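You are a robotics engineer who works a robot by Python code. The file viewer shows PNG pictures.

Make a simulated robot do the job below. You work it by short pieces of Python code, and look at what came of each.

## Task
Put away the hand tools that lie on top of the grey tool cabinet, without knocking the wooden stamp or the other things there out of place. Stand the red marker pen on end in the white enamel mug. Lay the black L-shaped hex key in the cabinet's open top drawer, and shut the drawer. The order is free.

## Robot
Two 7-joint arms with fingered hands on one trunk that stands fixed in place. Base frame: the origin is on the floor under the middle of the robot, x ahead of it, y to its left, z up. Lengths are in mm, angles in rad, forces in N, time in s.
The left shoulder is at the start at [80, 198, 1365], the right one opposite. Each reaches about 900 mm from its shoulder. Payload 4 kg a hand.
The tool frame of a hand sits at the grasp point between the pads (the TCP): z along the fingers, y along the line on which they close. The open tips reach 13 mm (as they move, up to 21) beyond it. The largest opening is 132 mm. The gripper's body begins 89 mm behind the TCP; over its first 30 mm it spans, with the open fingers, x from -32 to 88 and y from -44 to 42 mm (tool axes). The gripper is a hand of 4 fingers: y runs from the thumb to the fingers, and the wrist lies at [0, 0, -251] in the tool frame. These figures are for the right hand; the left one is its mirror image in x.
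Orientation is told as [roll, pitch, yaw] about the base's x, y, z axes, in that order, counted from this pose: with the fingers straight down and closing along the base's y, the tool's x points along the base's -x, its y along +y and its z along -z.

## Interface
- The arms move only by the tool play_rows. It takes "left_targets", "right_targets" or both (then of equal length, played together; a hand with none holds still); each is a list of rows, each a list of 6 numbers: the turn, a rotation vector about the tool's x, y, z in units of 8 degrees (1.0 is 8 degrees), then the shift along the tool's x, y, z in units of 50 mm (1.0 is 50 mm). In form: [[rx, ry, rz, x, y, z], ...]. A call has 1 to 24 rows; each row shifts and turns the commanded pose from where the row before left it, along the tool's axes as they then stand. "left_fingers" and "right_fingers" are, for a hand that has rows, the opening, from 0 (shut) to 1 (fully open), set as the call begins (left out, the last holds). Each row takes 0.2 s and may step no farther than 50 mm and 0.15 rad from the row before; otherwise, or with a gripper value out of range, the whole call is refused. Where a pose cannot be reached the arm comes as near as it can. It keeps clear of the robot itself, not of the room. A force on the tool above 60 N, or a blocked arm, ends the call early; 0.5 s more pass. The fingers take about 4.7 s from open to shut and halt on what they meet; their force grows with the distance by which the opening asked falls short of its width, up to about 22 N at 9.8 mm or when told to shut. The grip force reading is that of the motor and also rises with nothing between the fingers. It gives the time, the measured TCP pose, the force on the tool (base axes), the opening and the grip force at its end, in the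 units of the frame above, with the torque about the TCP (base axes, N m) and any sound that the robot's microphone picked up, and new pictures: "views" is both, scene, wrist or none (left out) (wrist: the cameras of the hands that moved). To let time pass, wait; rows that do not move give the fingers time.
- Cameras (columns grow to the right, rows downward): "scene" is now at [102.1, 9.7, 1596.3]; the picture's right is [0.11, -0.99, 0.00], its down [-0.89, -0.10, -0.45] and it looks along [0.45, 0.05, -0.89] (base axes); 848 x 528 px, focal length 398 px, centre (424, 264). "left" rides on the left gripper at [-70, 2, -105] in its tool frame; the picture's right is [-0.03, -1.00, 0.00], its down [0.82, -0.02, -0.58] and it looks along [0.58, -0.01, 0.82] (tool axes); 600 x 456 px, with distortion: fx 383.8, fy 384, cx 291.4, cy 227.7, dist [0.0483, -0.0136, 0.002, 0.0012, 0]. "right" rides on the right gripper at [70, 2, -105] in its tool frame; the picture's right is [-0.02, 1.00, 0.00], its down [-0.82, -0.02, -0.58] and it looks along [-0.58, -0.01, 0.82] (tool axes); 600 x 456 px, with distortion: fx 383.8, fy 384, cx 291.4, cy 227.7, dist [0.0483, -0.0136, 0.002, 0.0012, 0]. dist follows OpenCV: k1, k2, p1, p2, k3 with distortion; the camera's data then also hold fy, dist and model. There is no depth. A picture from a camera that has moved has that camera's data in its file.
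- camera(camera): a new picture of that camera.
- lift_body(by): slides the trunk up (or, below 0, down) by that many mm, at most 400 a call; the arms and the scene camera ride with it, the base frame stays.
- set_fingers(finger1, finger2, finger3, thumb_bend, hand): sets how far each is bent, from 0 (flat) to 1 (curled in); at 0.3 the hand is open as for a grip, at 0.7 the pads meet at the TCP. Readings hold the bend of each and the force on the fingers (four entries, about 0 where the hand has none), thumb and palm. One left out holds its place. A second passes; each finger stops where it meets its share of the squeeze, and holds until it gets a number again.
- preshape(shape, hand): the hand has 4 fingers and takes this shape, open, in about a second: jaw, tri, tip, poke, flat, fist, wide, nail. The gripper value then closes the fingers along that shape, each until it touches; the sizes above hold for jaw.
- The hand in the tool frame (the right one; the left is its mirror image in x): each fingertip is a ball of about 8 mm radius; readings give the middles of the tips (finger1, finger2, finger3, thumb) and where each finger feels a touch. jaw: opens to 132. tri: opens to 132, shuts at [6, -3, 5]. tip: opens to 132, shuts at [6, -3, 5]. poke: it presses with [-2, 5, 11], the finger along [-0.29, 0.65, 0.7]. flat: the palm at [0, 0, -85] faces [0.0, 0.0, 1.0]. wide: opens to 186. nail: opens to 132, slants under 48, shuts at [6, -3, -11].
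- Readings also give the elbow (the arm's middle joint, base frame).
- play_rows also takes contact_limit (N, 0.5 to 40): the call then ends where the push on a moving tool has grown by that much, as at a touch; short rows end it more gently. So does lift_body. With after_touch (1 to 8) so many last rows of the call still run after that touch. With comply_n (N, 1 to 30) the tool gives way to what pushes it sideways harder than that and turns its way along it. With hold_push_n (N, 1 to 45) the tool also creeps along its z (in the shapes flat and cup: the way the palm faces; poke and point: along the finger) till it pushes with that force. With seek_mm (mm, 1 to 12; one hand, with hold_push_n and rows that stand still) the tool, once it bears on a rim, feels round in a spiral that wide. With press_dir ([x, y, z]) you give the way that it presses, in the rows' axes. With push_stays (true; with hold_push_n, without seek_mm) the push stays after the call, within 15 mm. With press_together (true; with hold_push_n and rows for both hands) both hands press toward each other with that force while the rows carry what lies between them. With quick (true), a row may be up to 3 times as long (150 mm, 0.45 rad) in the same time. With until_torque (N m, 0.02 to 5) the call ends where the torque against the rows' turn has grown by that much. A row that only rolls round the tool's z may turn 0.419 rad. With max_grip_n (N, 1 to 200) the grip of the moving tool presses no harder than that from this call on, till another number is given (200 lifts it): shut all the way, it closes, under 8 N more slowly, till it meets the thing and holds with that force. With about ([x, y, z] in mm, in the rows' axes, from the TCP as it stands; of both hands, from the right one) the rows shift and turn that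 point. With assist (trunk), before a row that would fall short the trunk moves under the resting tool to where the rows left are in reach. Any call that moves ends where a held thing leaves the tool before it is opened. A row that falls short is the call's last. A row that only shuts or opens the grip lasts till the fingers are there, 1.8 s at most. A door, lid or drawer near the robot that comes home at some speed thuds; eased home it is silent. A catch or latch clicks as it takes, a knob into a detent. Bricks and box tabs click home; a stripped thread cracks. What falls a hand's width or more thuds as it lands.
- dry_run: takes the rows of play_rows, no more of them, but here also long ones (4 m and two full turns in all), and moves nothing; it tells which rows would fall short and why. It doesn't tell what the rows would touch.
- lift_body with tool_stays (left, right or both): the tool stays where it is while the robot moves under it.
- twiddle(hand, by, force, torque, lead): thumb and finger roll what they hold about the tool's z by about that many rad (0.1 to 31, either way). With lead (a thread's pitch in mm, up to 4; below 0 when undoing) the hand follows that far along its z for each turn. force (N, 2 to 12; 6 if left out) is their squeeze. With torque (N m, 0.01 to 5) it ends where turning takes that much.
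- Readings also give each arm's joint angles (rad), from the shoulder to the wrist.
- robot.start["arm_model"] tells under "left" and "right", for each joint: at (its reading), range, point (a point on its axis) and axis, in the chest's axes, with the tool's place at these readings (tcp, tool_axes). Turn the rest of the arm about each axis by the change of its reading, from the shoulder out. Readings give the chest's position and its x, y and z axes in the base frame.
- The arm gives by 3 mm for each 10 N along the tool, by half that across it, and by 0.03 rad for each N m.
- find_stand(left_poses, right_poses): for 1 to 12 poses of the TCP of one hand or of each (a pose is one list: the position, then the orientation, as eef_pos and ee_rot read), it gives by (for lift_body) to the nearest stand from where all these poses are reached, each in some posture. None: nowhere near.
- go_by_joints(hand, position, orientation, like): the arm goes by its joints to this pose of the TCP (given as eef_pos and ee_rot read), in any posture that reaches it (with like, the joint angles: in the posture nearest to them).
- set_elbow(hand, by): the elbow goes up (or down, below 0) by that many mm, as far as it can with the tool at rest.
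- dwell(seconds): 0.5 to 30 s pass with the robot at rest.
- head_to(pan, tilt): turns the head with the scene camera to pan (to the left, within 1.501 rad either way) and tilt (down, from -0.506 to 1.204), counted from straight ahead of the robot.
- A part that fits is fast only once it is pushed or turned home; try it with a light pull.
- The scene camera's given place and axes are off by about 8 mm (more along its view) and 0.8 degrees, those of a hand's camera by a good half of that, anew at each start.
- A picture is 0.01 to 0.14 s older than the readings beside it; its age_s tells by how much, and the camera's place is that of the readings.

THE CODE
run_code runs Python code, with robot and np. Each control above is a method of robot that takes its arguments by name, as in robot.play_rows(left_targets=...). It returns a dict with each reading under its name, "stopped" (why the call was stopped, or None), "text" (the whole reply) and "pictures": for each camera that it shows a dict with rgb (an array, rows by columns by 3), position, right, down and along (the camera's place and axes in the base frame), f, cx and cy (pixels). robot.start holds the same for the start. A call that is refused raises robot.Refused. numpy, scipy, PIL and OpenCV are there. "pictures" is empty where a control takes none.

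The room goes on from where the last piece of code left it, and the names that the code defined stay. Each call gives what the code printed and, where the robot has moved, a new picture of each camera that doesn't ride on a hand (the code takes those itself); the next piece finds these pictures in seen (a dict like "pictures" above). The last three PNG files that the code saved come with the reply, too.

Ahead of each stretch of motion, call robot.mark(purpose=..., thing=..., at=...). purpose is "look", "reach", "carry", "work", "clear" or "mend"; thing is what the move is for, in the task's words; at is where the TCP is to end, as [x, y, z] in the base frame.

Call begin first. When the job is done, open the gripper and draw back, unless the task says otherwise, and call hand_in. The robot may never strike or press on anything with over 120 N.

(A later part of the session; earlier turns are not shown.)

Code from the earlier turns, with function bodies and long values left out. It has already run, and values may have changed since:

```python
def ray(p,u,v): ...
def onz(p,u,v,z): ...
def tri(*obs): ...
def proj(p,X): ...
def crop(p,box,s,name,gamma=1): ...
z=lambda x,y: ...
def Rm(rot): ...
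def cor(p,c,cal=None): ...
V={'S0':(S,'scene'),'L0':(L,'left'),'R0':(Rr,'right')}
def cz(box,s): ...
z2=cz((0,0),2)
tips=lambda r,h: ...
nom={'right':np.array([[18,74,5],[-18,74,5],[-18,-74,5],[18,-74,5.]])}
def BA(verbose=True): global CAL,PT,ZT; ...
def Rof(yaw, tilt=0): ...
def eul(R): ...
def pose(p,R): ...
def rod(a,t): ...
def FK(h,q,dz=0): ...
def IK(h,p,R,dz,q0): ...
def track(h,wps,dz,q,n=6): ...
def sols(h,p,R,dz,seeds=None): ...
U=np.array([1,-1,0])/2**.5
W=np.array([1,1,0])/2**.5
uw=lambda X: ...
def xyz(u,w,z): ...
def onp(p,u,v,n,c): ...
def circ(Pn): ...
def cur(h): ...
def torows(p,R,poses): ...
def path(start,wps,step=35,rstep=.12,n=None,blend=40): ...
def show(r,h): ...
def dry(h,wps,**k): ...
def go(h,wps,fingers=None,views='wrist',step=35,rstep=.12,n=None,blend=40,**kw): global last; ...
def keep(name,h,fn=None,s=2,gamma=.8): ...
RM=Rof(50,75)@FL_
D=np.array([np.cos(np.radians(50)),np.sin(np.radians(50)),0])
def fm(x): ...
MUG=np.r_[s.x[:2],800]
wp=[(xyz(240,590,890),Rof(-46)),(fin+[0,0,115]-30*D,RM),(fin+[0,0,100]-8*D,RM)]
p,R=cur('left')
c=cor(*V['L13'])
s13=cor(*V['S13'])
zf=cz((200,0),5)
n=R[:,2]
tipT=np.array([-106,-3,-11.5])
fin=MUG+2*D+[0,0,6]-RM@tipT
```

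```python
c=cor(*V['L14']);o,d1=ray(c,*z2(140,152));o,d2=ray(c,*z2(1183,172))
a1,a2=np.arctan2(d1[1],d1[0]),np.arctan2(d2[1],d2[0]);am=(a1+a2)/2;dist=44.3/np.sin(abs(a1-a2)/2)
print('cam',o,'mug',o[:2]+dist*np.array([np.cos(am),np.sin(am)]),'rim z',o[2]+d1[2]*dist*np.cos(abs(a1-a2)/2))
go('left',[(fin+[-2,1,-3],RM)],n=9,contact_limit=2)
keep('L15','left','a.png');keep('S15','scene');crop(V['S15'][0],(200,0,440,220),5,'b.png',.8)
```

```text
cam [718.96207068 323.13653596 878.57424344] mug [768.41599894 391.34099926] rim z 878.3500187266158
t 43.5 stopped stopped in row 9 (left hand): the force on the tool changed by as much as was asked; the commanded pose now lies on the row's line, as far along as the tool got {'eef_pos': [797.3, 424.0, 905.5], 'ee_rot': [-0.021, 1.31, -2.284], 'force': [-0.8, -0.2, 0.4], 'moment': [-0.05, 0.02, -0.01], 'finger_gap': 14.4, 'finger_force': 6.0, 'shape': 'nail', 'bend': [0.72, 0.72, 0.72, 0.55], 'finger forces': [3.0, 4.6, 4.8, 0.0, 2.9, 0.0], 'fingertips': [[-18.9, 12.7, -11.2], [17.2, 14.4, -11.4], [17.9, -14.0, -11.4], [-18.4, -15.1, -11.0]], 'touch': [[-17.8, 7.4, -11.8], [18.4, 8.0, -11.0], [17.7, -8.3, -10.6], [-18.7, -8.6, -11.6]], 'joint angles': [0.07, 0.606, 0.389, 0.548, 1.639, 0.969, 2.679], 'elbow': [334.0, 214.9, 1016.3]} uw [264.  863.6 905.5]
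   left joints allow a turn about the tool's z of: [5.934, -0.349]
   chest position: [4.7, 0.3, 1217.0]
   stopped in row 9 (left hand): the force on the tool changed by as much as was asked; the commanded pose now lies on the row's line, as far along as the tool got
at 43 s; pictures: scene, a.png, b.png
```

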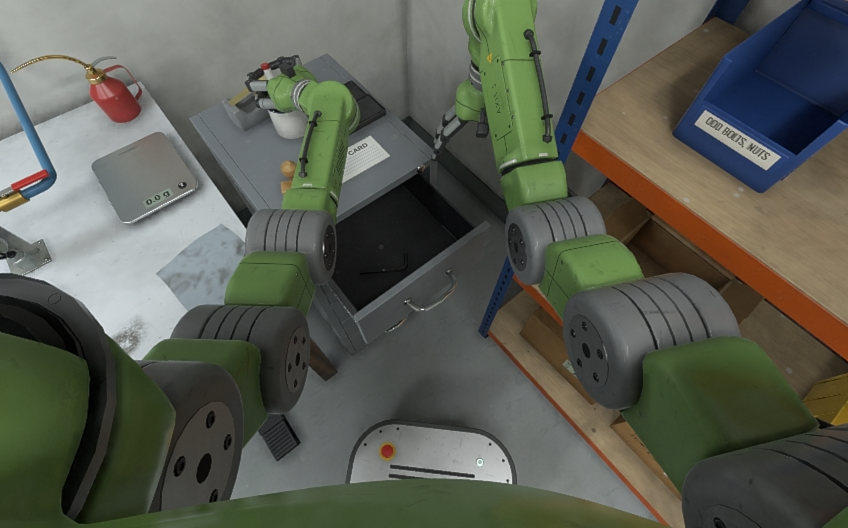

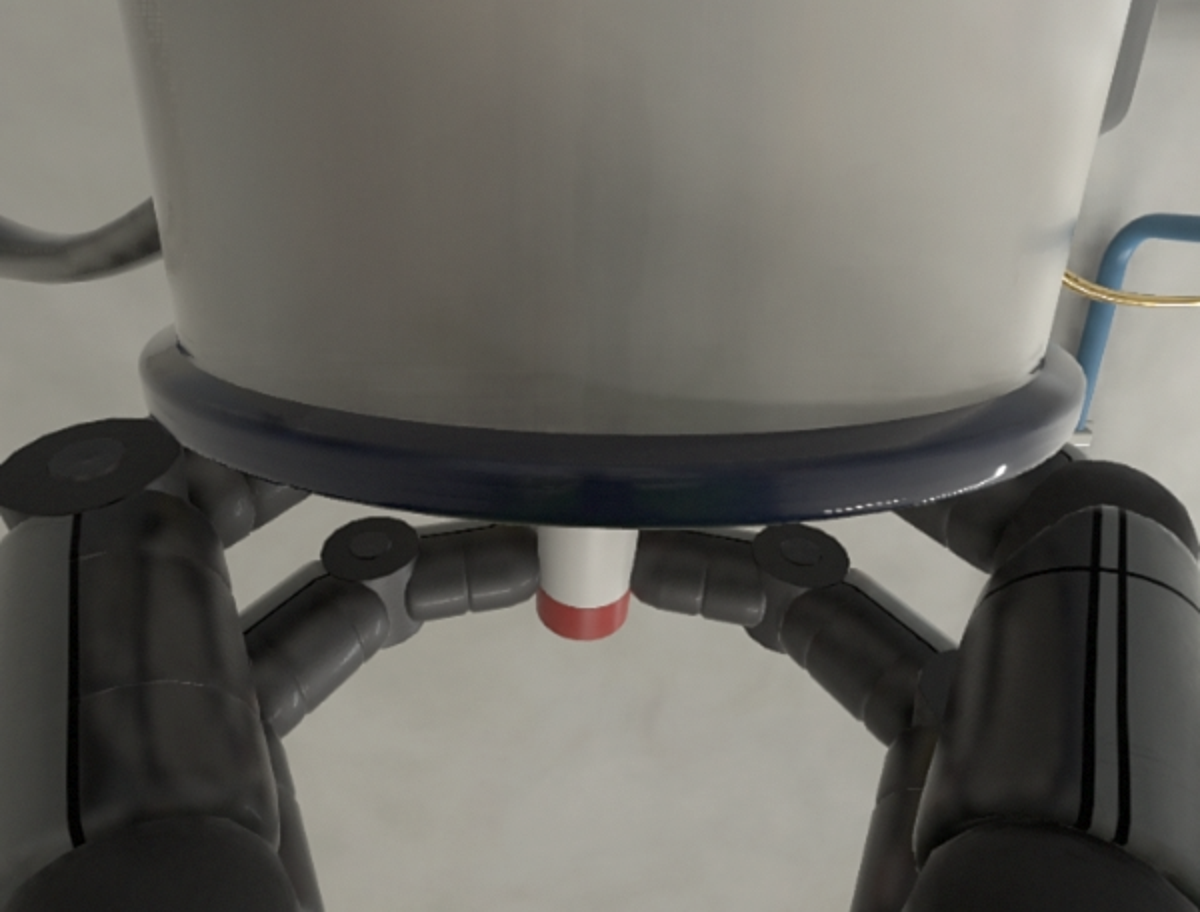

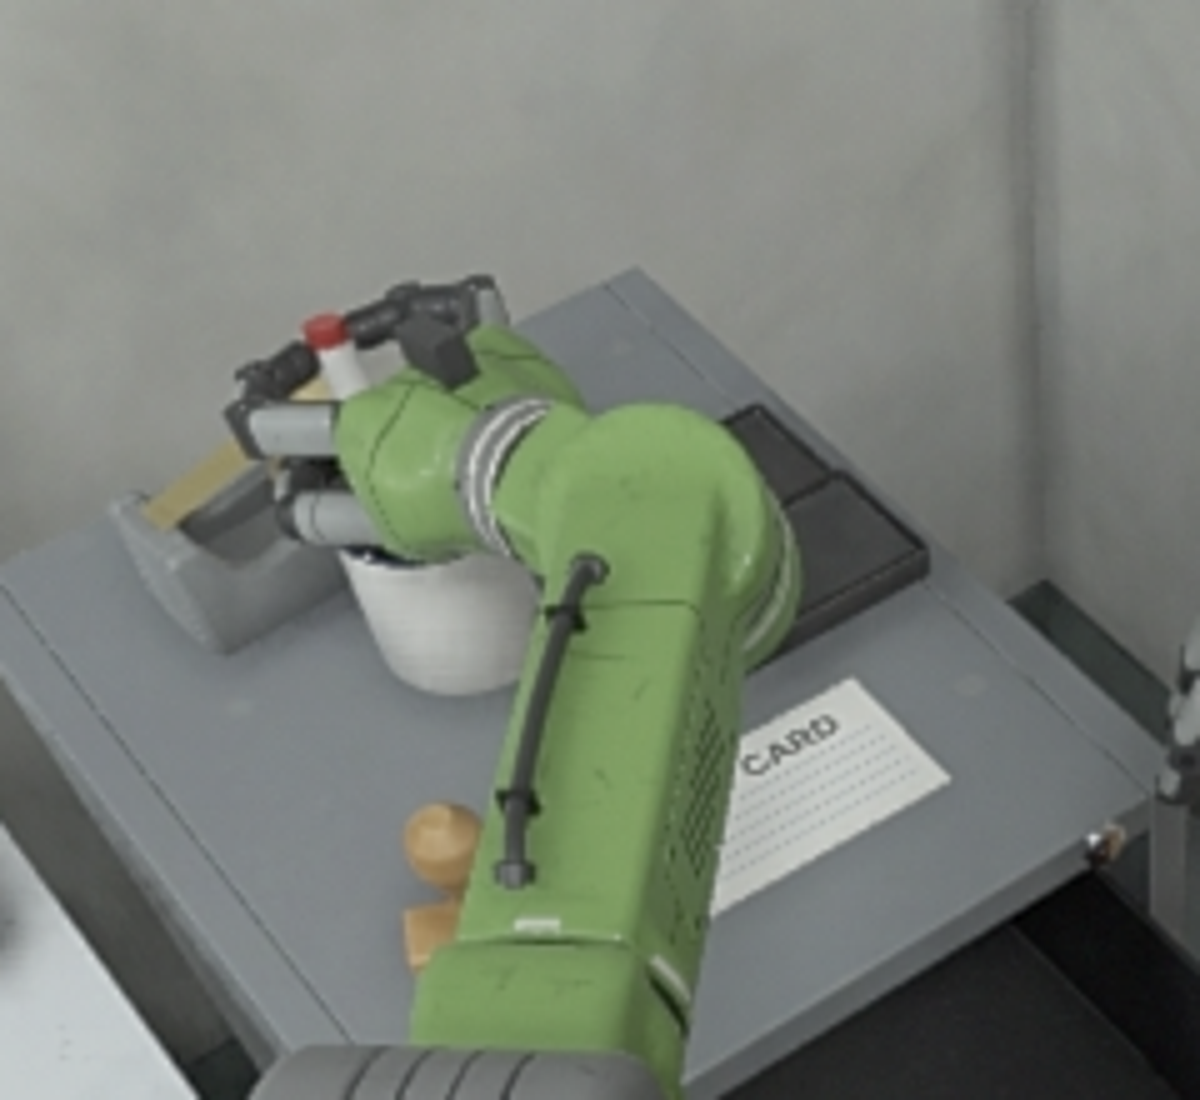

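```python
robot.mark(purpose='clear',thing='red marker pen',at=[float(a) for a in xyz(70,800,1005).round()])
last=robot.play_rows(left_targets=[[0]*6],left_fingers=0.26);show(last,'left')
keep('L16','left','a.png',s=1);keep('S16','scene');crop(V['S16'][0],(200,0,440,220),5,'b.png',.8)
p,R=cur('left');wp=[(p-70*D+[0,0,80],RM),(xyz(70,800,1005),RM)];dry('left',wp,blend=30)
```

```text
t 44.9 stopped None {'eef_pos': [797.2, 424.0, 905.8], 'ee_rot': [-0.019, 1.311, -2.28], 'force': [0.3, 0.5, 0.2], 'mean force': [0.05, -0.13, -0.09], 'moment': [-0.01, 0.0, -0.01], 'finger_gap': 32.9, 'finger_force': 0.0, 'shape': 'nail', 'bend': [0.64, 0.64, 0.64, 0.48], 'finger forces': [0.0, 0.0, 0.0, 0.1, 0.1, 0.0], 'fingertips': [[-18.0, 24.7, -11.0], [18.1, 25.1, -10.7], [18.1, -24.9, -10.5], [-18.1, -25.6, -10.9]], 'joint angles': [0.07, 0.604, 0.389, 0.548, 1.637, 0.969, 2.679], 'elbow': [334.0, 214.9, 1016.3]} uw [263.9 863.5 905.8]
   left joints allow a turn about the tool's z of: [5.934, -0.349]
   chest position: [4.6, 0.3, 1217.0]
11 every row is in reach
left fingertips at the last pose, as now bent (base frame): [[624.0, 490.0, 990.0], [629.0, 498.0, 1025.0], [591.0, 530.0, 1025.0], [585.0, 523.0, 990.0]]
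at 45 s; pictures: scene, a.png, b.png
```

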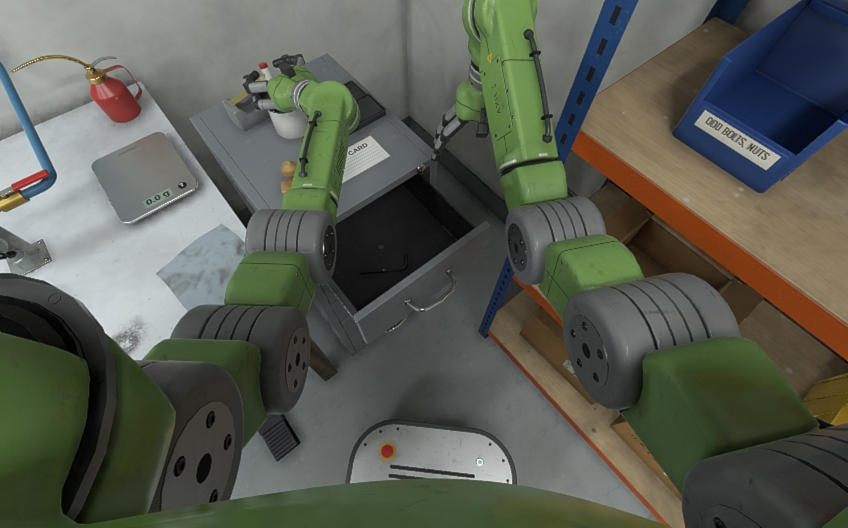

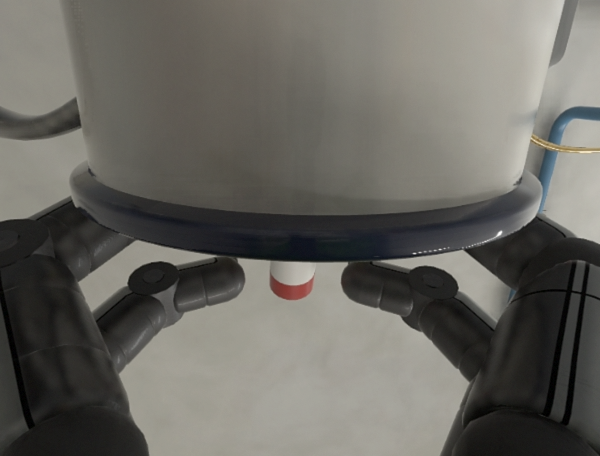

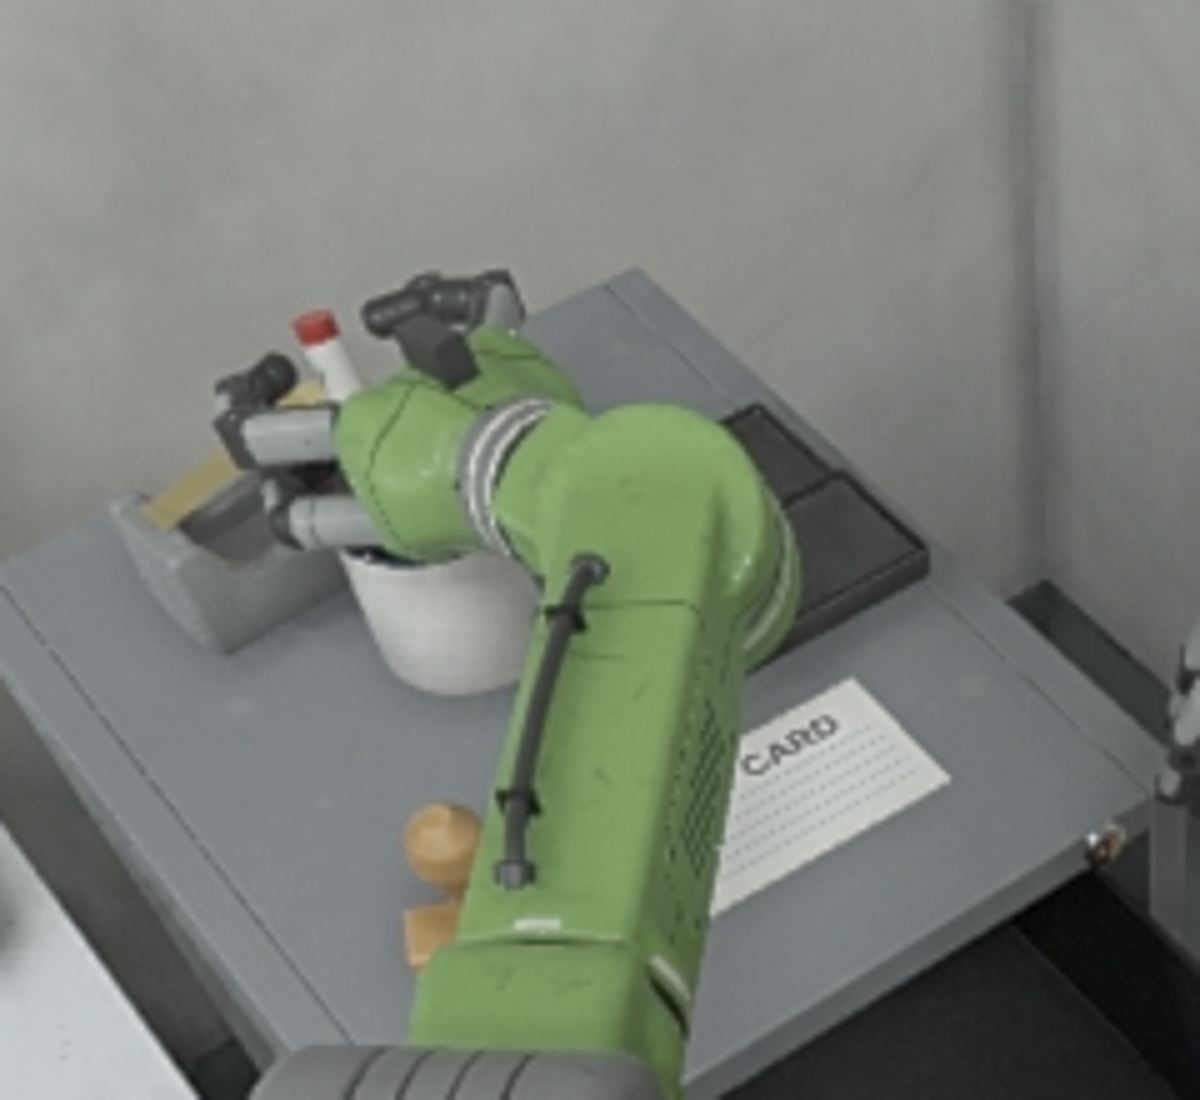

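```python
go('left',wp,fingers=1.0,blend=30,step=30)
keep('S17','scene');crop(V['S17'][0],(200,30,500,360),4,'a.png',.8)
q=np.array(last['right_joint angles'])
for yaw,tilt in [(45,0),(45,20),(45,35),(45,50)]:
    Rp=Rof(yaw,tilt)
    w=[cur('right'),(xyz(300,290,830),Rp),(xyz(280,280,700),Rp),(xyz(280,500,700),Rp)]
    print(yaw,tilt,track('right',w,-149,q))
```

```text
t 47.8 stopped None {'eef_pos': [614.2, 520.1, 1004.5], 'ee_rot': [0.01, 1.309, -2.258], 'force': [0.3, 0.7, 0.4], 'moment': [-0.01, 0.03, -0.03], 'finger_gap': 132.0, 'finger_force': 0.0, 'shape': 'nail', 'bend': [0.29, 0.3, 0.3, 0.3], 'finger forces': [0.1, 0.0, 0.1, 0.0, 0.1, 0.1], 'fingertips': [[-18.0, 74.6, 4.8], [18.0, 73.9, 6.4], [18.1, -74.2, 6.1], [-18.1, -73.7, 6.1]], 'joint angles': [0.347, -0.236, 1.061, 1.203, 2.189, 1.025, 1.923], 'elbow': [180.8, 233.1, 970.5]} uw [  66.5  802.1 1004.5]
   left joints allow a turn about the tool's z of: [5.236, -1.222]
   chest position: [2.7, 1.2, 1218.4]
45 0 (0.0, [([-0.51, -0.3, 1.16, 1.2, 1.88, 2.83, 0.03], 0.0), ([-0.56, -0.19, 0.6, 1.41, 2.3, 2.29, 0.5], 0.0), ([-0.64, 1.04, -0.12, 0.4, 2.67, 1.58, 0.96], 0.0)])
45 20 (0.0, [([-0.44, -0.19, 0.45, 2.0, 2.27, 2.51, 0.29], 0.0), ([-0.49, -0.22, 0.15, 1.94, 2.65, 1.86, 0.7], 0.0), ([-0.62, 0.52, -0.0, 1.16, 2.73, 1.58, 0.93], 0.0)])
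45 35 (15.4, [([-0.36, -0.21, 0.12, 2.3, 2.71, 2.02, 0.56], 0.0), ([-0.48, -0.2, -0.21, 2.2, 2.86, 1.45, 0.85], 15.4), ([-0.61, 0.42, -0.21, 1.49, 2.86, 1.3, 1.03], 7.9)])
45 50 (49.5, [([-0.42, -0.19, -0.21, 2.53, 2.86, 1.61, 0.79], 33.3), ([-0.65, -0.36, -0.21, 2.18, 2.86, 0.88, 1.28], 49.5), ([-0.67, 0.28, -0.21, 1.57, 2.86, 0.92, 1.28], 36.8)])
at 48 s; pictures: scene, a.png
```

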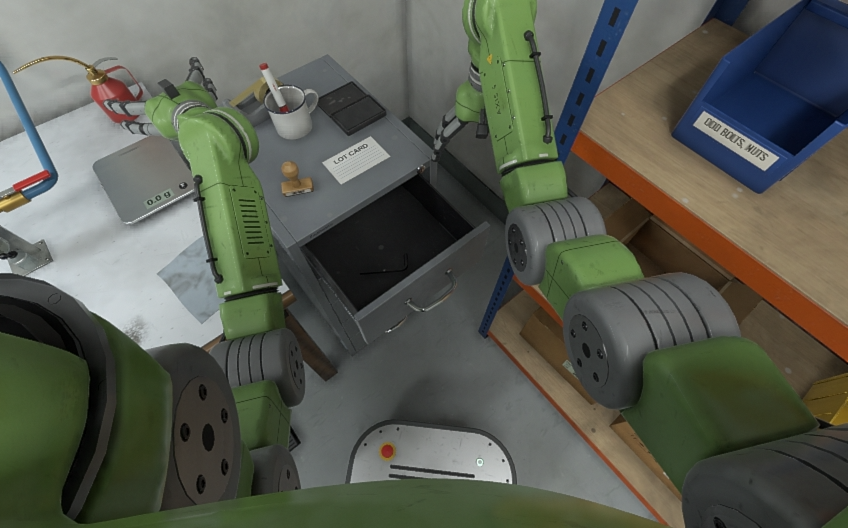

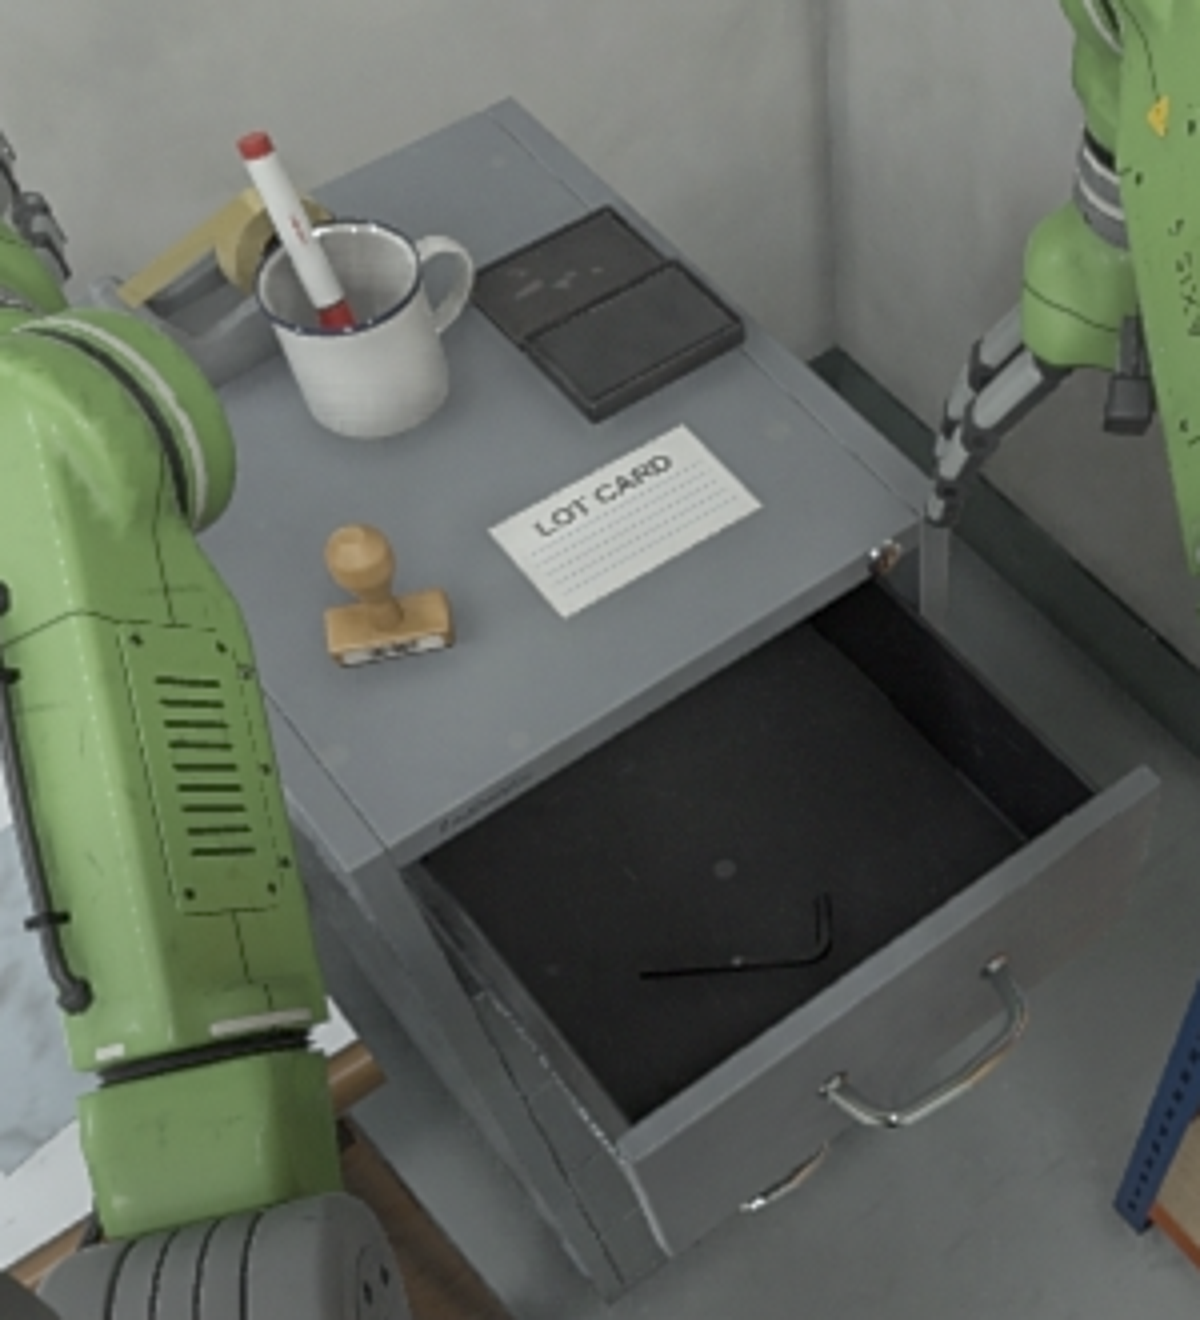

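```python
Rp=Rof(45,27)
wp=[(xyz(295,298,840),Rp),(xyz(280,305,745),Rp)]
dry('right',wp+[(xyz(280,530,745),Rp)],blend=30)
print(track('right',[cur('right')]+wp+[(xyz(280,530,745),Rp)],-149,q))
for p,R in path(cur('right'),wp,step=30,blend=30):
    T=p+nom['right']@R.T;print(uw(p).round(0),'max u',(T@U).max().round(),'max w',(T@W).max().round(),'min z',T[:,2].min().round())
s=cor(*V['S17']);zg=cz((200,30),4);print(uw(onz(s,*zg(630,1163),778)),uw(onz(s,*zg(1160,781),778)))
```

```text
19 every row is in reach
right fingertips at the last pose, as now bent (base frame): [[509.0, 219.0, 734.0], [531.0, 242.0, 751.0], [636.0, 137.0, 751.0], [613.0, 114.0, 734.0]]
(0.0, [([-0.43, -0.16, 0.29, 2.16, 2.44, 2.34, 0.43], 0.0), ([-0.49, -0.18, 0.09, 2.07, 2.69, 1.85, 0.71], 0.0), ([-0.62, 0.54, -0.04, 1.27, 2.76, 1.56, 0.94], 0.0)])
[456. 430. 904.] max u 522.0 max w 494.0 min z 898.0
[441. 418. 898.] max u 510.0 max w 479.0 min z 891.0
[420. 400. 889.] max u 491.0 max w 457.0 min z 880.0
[398. 383. 881.] max u 472.0 max w 433.0 min z 869.0
[376. 365. 872.] max u 452.0 max w 409.0 min z 860.0
[354. 347. 864.] max u 431.0 max w 385.0 min z 850.0
[333. 329. 855.] max u 409.0 max w 360.0 min z 841.0
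[311. 312. 846.] max u 387.0 max w 336.0 min z 832.0
[296. 302. 829.] max u 371.0 max w 321.0 min z 816.0
[289. 301. 803.] max u 363.0 max w 319.0 min z 790.0
[285. 303. 774.] max u 359.0 max w 321.0 min z 761.0
[282. 304. 755.] max u 356.0 max w 323.0 min z 742.0
[280. 305. 745.] max u 354.0 max w 323.0 min z 732.0
[113.7 352.6 778. ] [442.6 353.5 778. ]
at 48 s; pictures: scene
```

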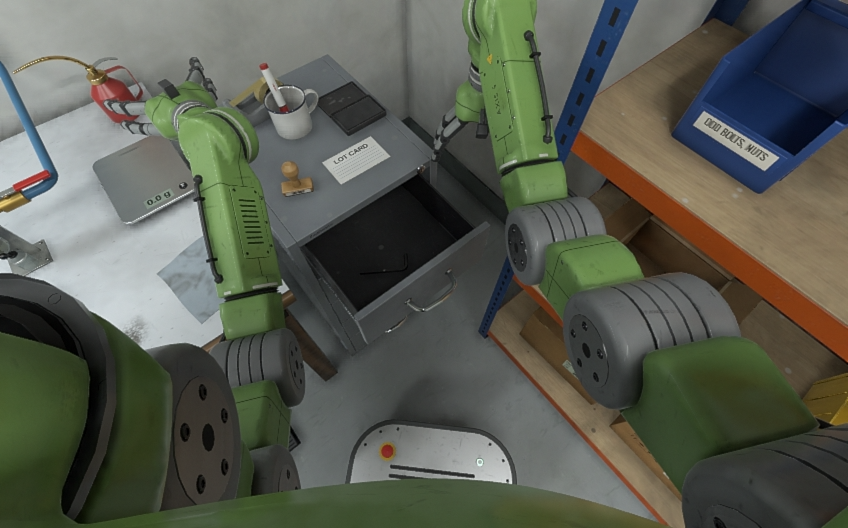

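```python
robot.mark(purpose='reach',thing="cabinet's open top drawer",at=[float(a) for a in xyz(280,312,745).round()])
wp=[(xyz(295,298,840),Rp),(xyz(280,312,745),Rp)]
go('right',wp,fingers=0.25,step=28,blend=30)
keep('R18','right','a.png',s=2)
```

```text
t 51.8 stopped None {'eef_pos': [416.4, 22.6, 747.2], 'ee_rot': [-0.003, -0.475, 0.783], 'force': [0.2, -0.1, 0.1], 'moment': [-0.01, -0.01, 0.02], 'finger_gap': 32.5, 'finger_force': 0.1, 'shape': 'jaw', 'bend': [0.6, 0.6, 0.6, 0.6], 'finger forces': [0.1, 0.0, 0.0, 0.0, 0.1, 0.0], 'fingertips': [[18.5, 23.8, 5.0], [-17.9, 23.4, 4.8], [-17.6, -23.7, 4.7], [17.2, -24.1, 5.3]], 'joint angles': [-0.496, -0.154, 0.061, 2.073, 2.69, 1.841, 0.726], 'elbow': [75.2, -198.9, 883.8]} uw [278.5 310.4 747.2]
   right joints allow a turn about the tool's z of: [2.269, -3.665]
   chest position: [2.2, 1.2, 1218.1]
at 52 s; pictures: scene, a.png
```

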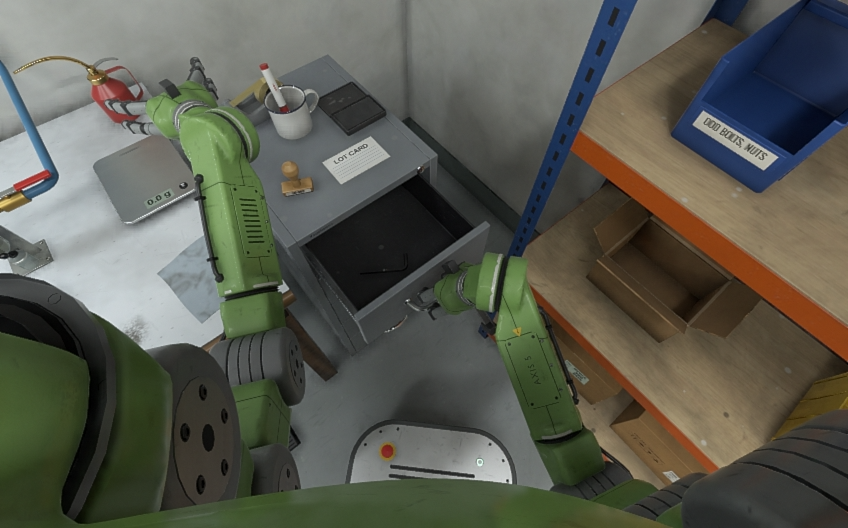

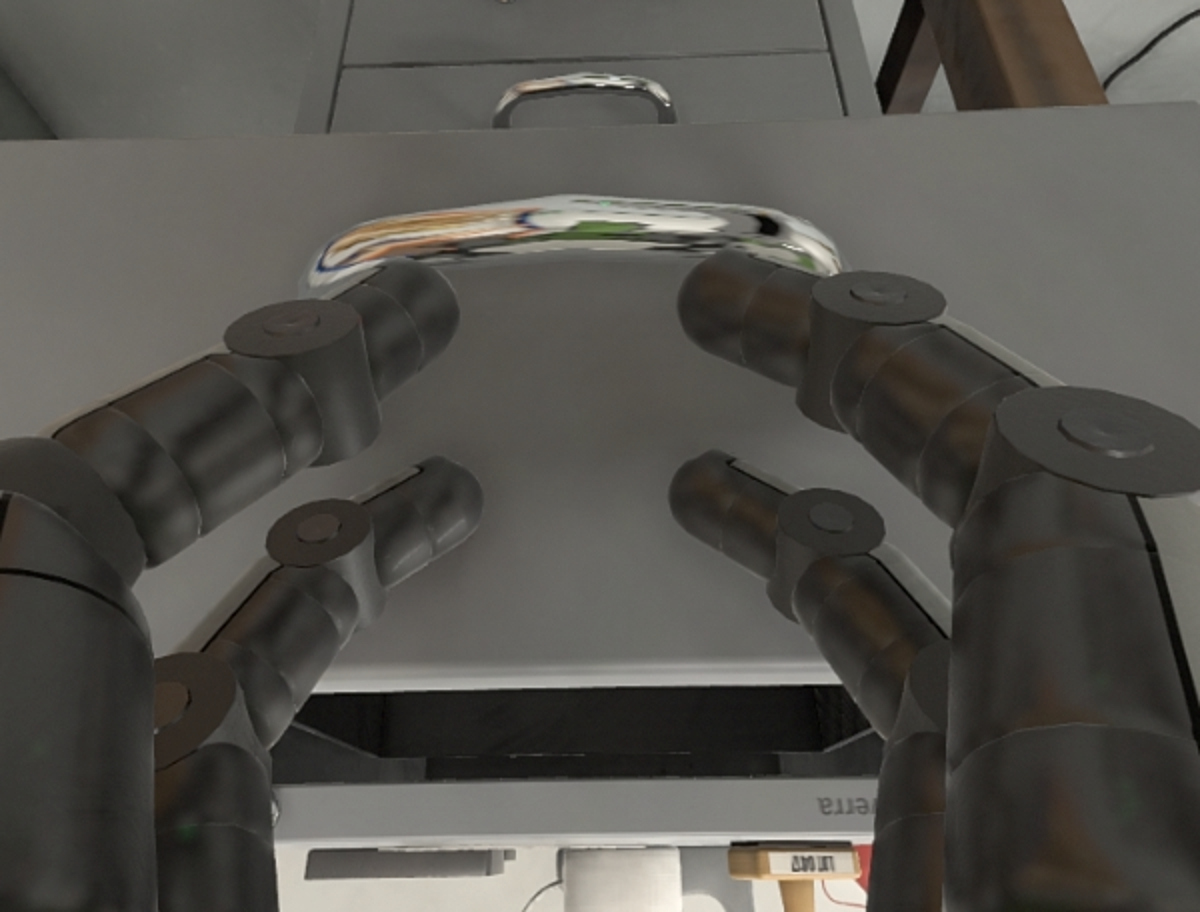

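```python
robot.mark(purpose='work',thing="cabinet's open top drawer",at=[float(a) for a in xyz(279,524,746).round()])
go('right',[(xyz(279,497,746),Rp)],n=17)
keep('R19','right','a.png',s=2)
```

```text
t 55.5 stopped None {'eef_pos': [547.8, 153.5, 746.1], 'ee_rot': [0.0, -0.464, 0.791], 'force': [-1.2, -2.3, -0.8], 'moment': [0.0, 0.03, -0.09], 'finger_gap': 32.6, 'finger_force': 0.1, 'shape': 'jaw', 'bend': [0.6, 0.6, 0.6, 0.6], 'finger forces': [0.0, 0.0, 2.8, 0.0, 0.0, 0.0], 'fingertips': [[18.5, 23.8, 5.0], [-18.4, 24.5, 6.5], [-18.0, -25.7, 4.9], [17.2, -24.1, 5.3]], 'touch': [None, None, [-22.5, -23.8, 16.1], None], 'joint angles': [-0.609, 0.415, -0.007, 1.431, 2.73, 1.648, 0.895], 'elbow': [218.9, -101.4, 927.1]} uw [278.8 495.9 746.1]
   right joints allow a turn about the tool's z of: [2.094, -3.84]
   chest position: [3.4, 1.4, 1219.0]
at 56 s; pictures: scene, a.png
```

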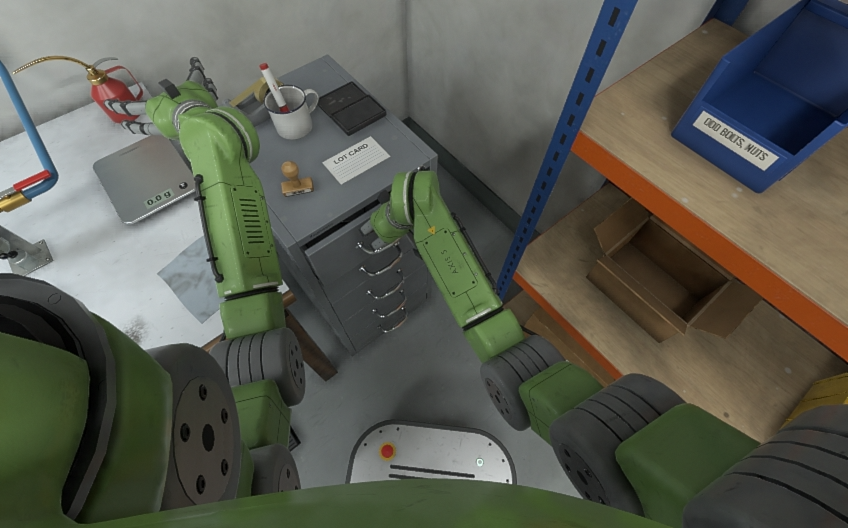

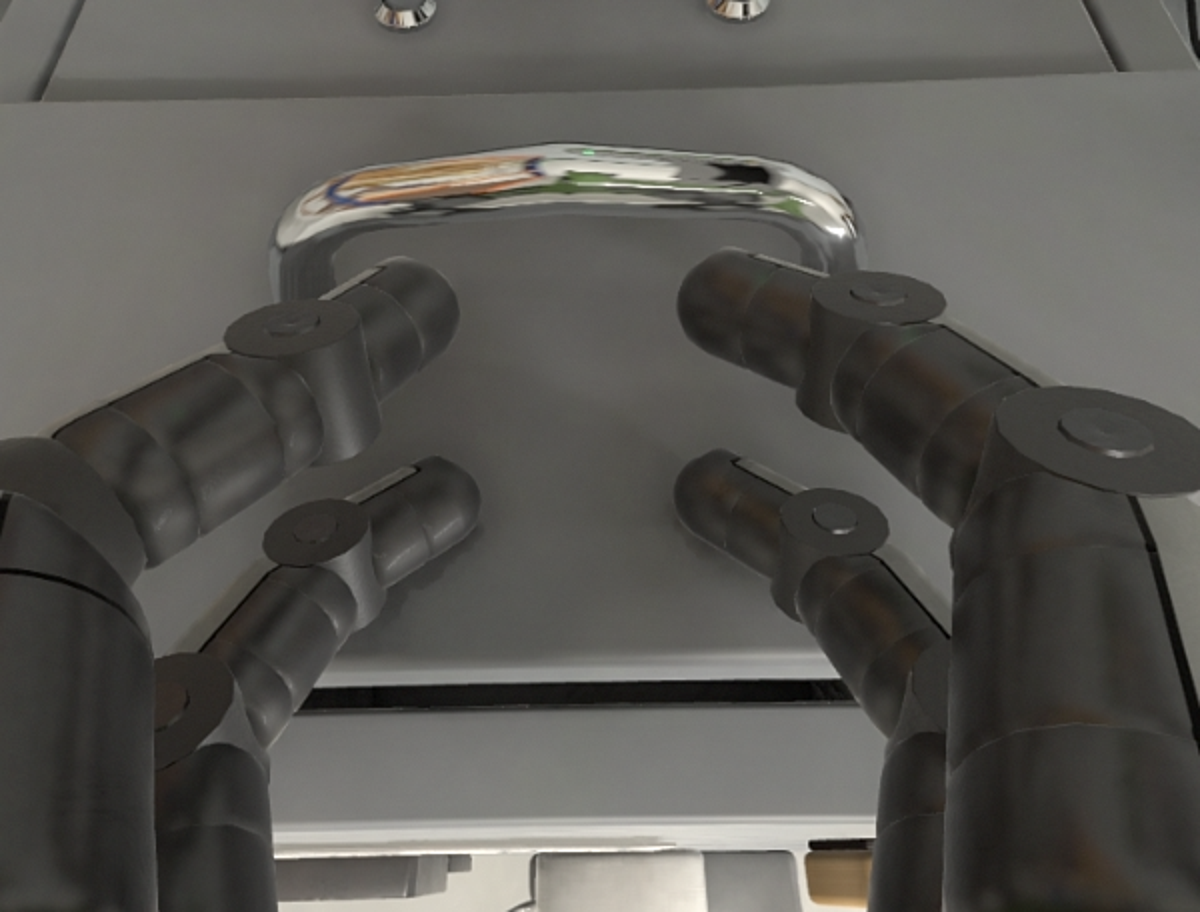

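```python
go('right',[(xyz(279,533,746),Rp)],n=12,contact_limit=12)
keep('R20','right','a.png',s=2);keep('S20','scene');crop(V['S20'][0],(270,140,460,360),6,'b.png',.7)
```

```text
t 58.2 stopped stopped in row 11 (right hand): the force on the tool changed by as much as was asked; the commanded pose now lies on the row's line, as far along as the tool got {'eef_pos': [565.6, 173.3, 743.4], 'ee_rot': [0.007, -0.468, 0.785], 'force': [-3.5, -2.8, 0.3], 'moment': [-0.02, 0.0, -0.04], 'finger_gap': 32.7, 'finger_force': 0.0, 'shape': 'jaw', 'bend': [0.6, 0.6, 0.6, 0.6], 'finger forces': [0.0, 2.7, 2.0, 0.1, 0.1, 0.0], 'fingertips': [[18.5, 23.8, 5.0], [-18.1, 24.8, 5.3], [-17.2, -24.4, 5.4], [17.2, -24.1, 5.3]], 'touch': [None, [-23.0, 23.7, 14.2], [-23.8, -22.8, 13.6], None], 'joint angles': [-0.618, 0.513, -0.033, 1.302, 2.761, 1.574, 0.935], 'elbow': [238.7, -87.3, 939.5]} uw [277.4 522.5 743.4]
   right joints allow a turn about the tool's z of: [1.92, -3.84]
   chest position: [3.1, 1.3, 1219.0]
   heard: click
   stopped in row 11 (right hand): the force on the tool changed by as much as was asked; the commanded pose now lies on the row's line, as far along as the tool got
at 58 s; pictures: scene, a.png, b.png
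```

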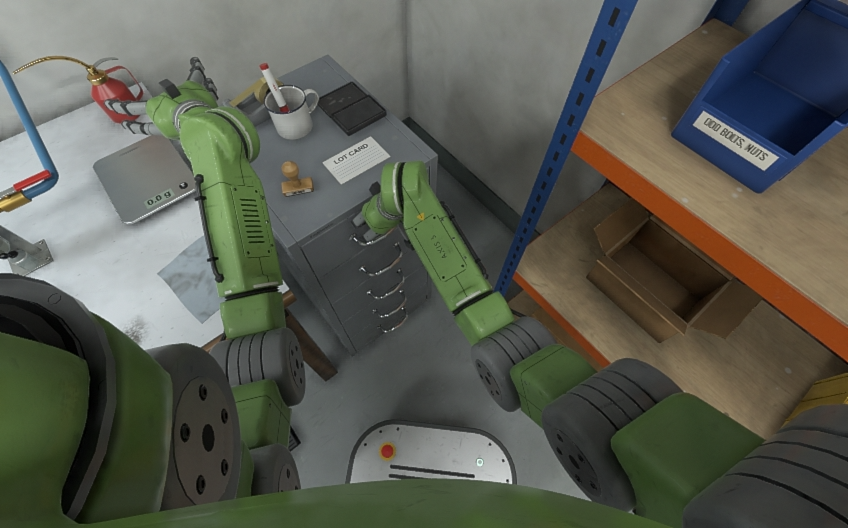

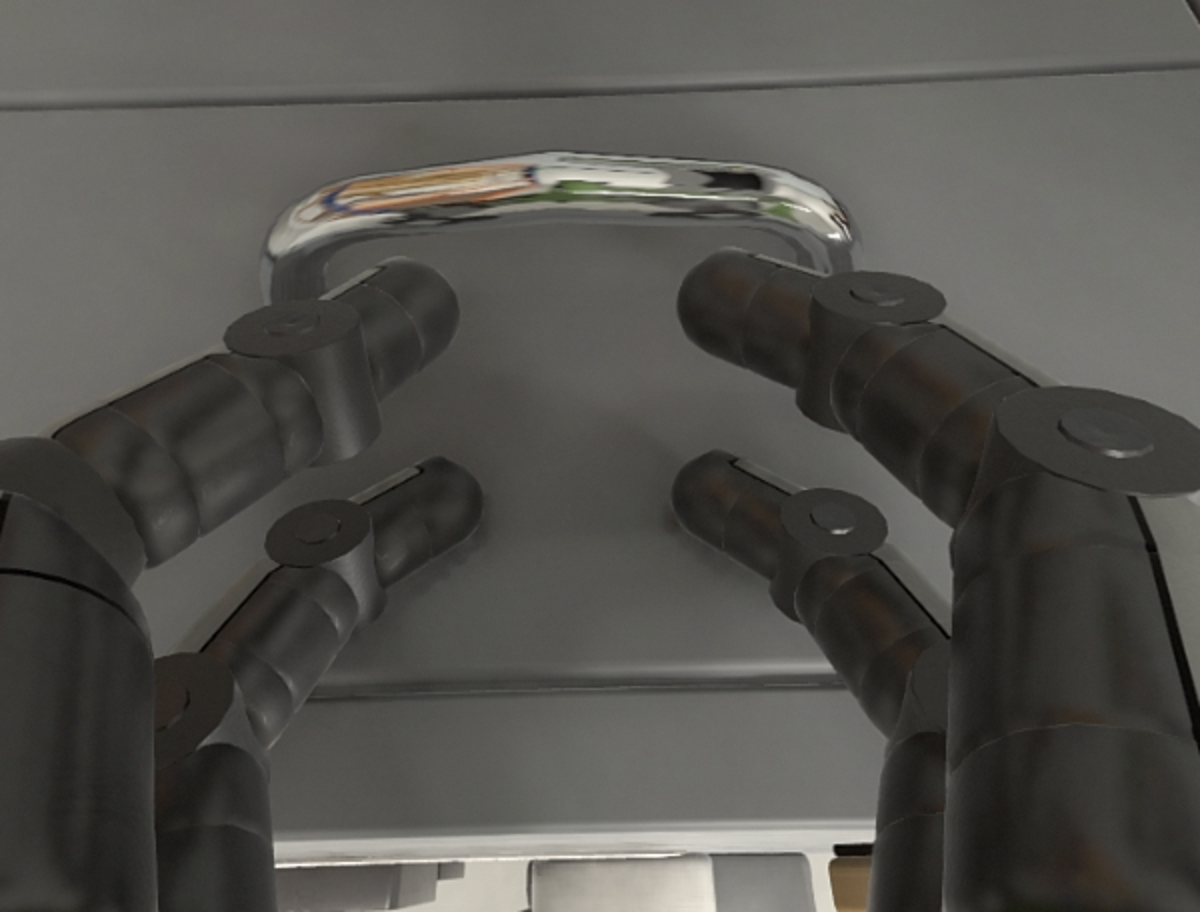

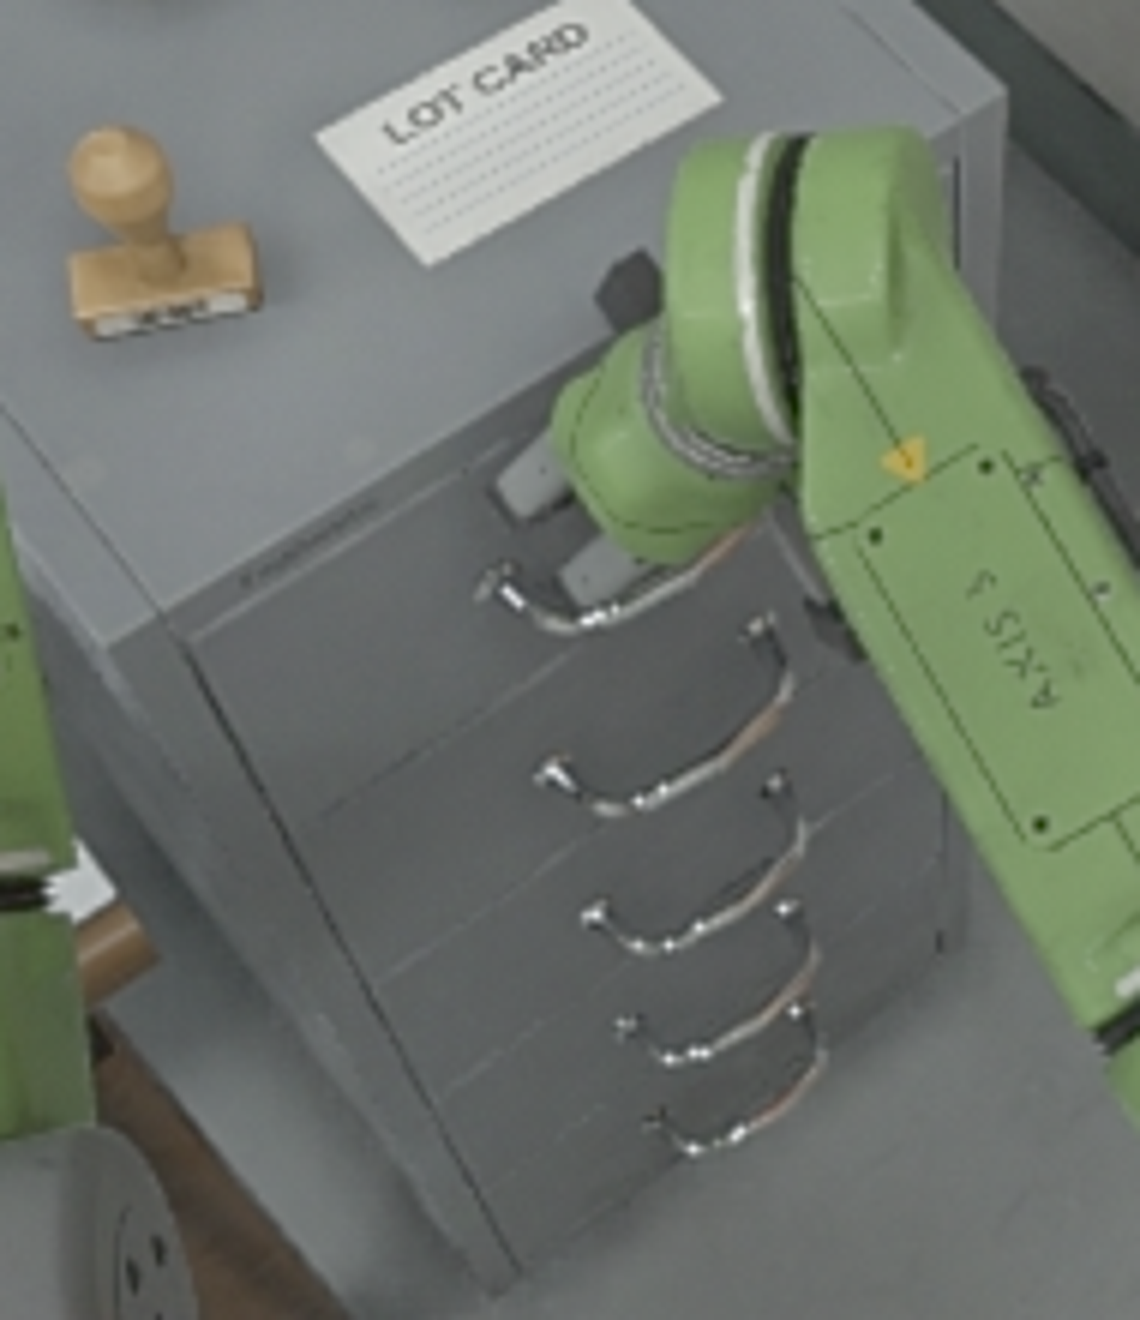

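```python
e=xyz(300,390,815)
robot.mark(purpose='clear',thing="cabinet's top drawer",at=[float(a) for a in e.round()])
go('right',[(e,Rp)],fingers=1.0,step=22)
keep('R21','right','a.png',s=2);keep('S21','scene');crop(V['S21'][0],(200,30,500,360),4,'b.png',.8)
s=cor(*V['S21']);print(proj(s,[PT['stamptop'],PT['cardFR'],MUG+[0,0,78]]))
```

```text
t 60.5 stopped None {'eef_pos': [487.7, 62.8, 814.0], 'ee_rot': [0.0, -0.481, 0.786], 'force': [0.7, 0.5, -0.3], 'moment': [0.02, -0.02, 0.0], 'finger_gap': 130.8, 'finger_force': 0.1, 'shape': 'jaw', 'bend': [0.3, 0.3, 0.3, 0.3], 'finger forces': [0.0, 0.0, 0.1, 0.0, 0.1, 0.0], 'fingertips': [[17.9, 74.1, 4.8], [-17.4, 73.8, 4.8], [-18.5, -73.1, 4.3], [18.0, -74.0, 4.5]], 'joint angles': [-0.501, 0.086, 0.195, 1.874, 2.566, 2.086, 0.623], 'elbow': [162.1, -152.2, 900.0]} uw [300.4 389.3 814. ]
   right joints allow a turn about the tool's z of: [2.269, -3.665]
   chest position: [3.1, 1.4, 1219.0]
[[287.64008782 162.997432  ]
 [389.17571346 155.46655783]
 [284.07182719  98.38179873]]
at 60 s; pictures: scene, a.png, b.png
```

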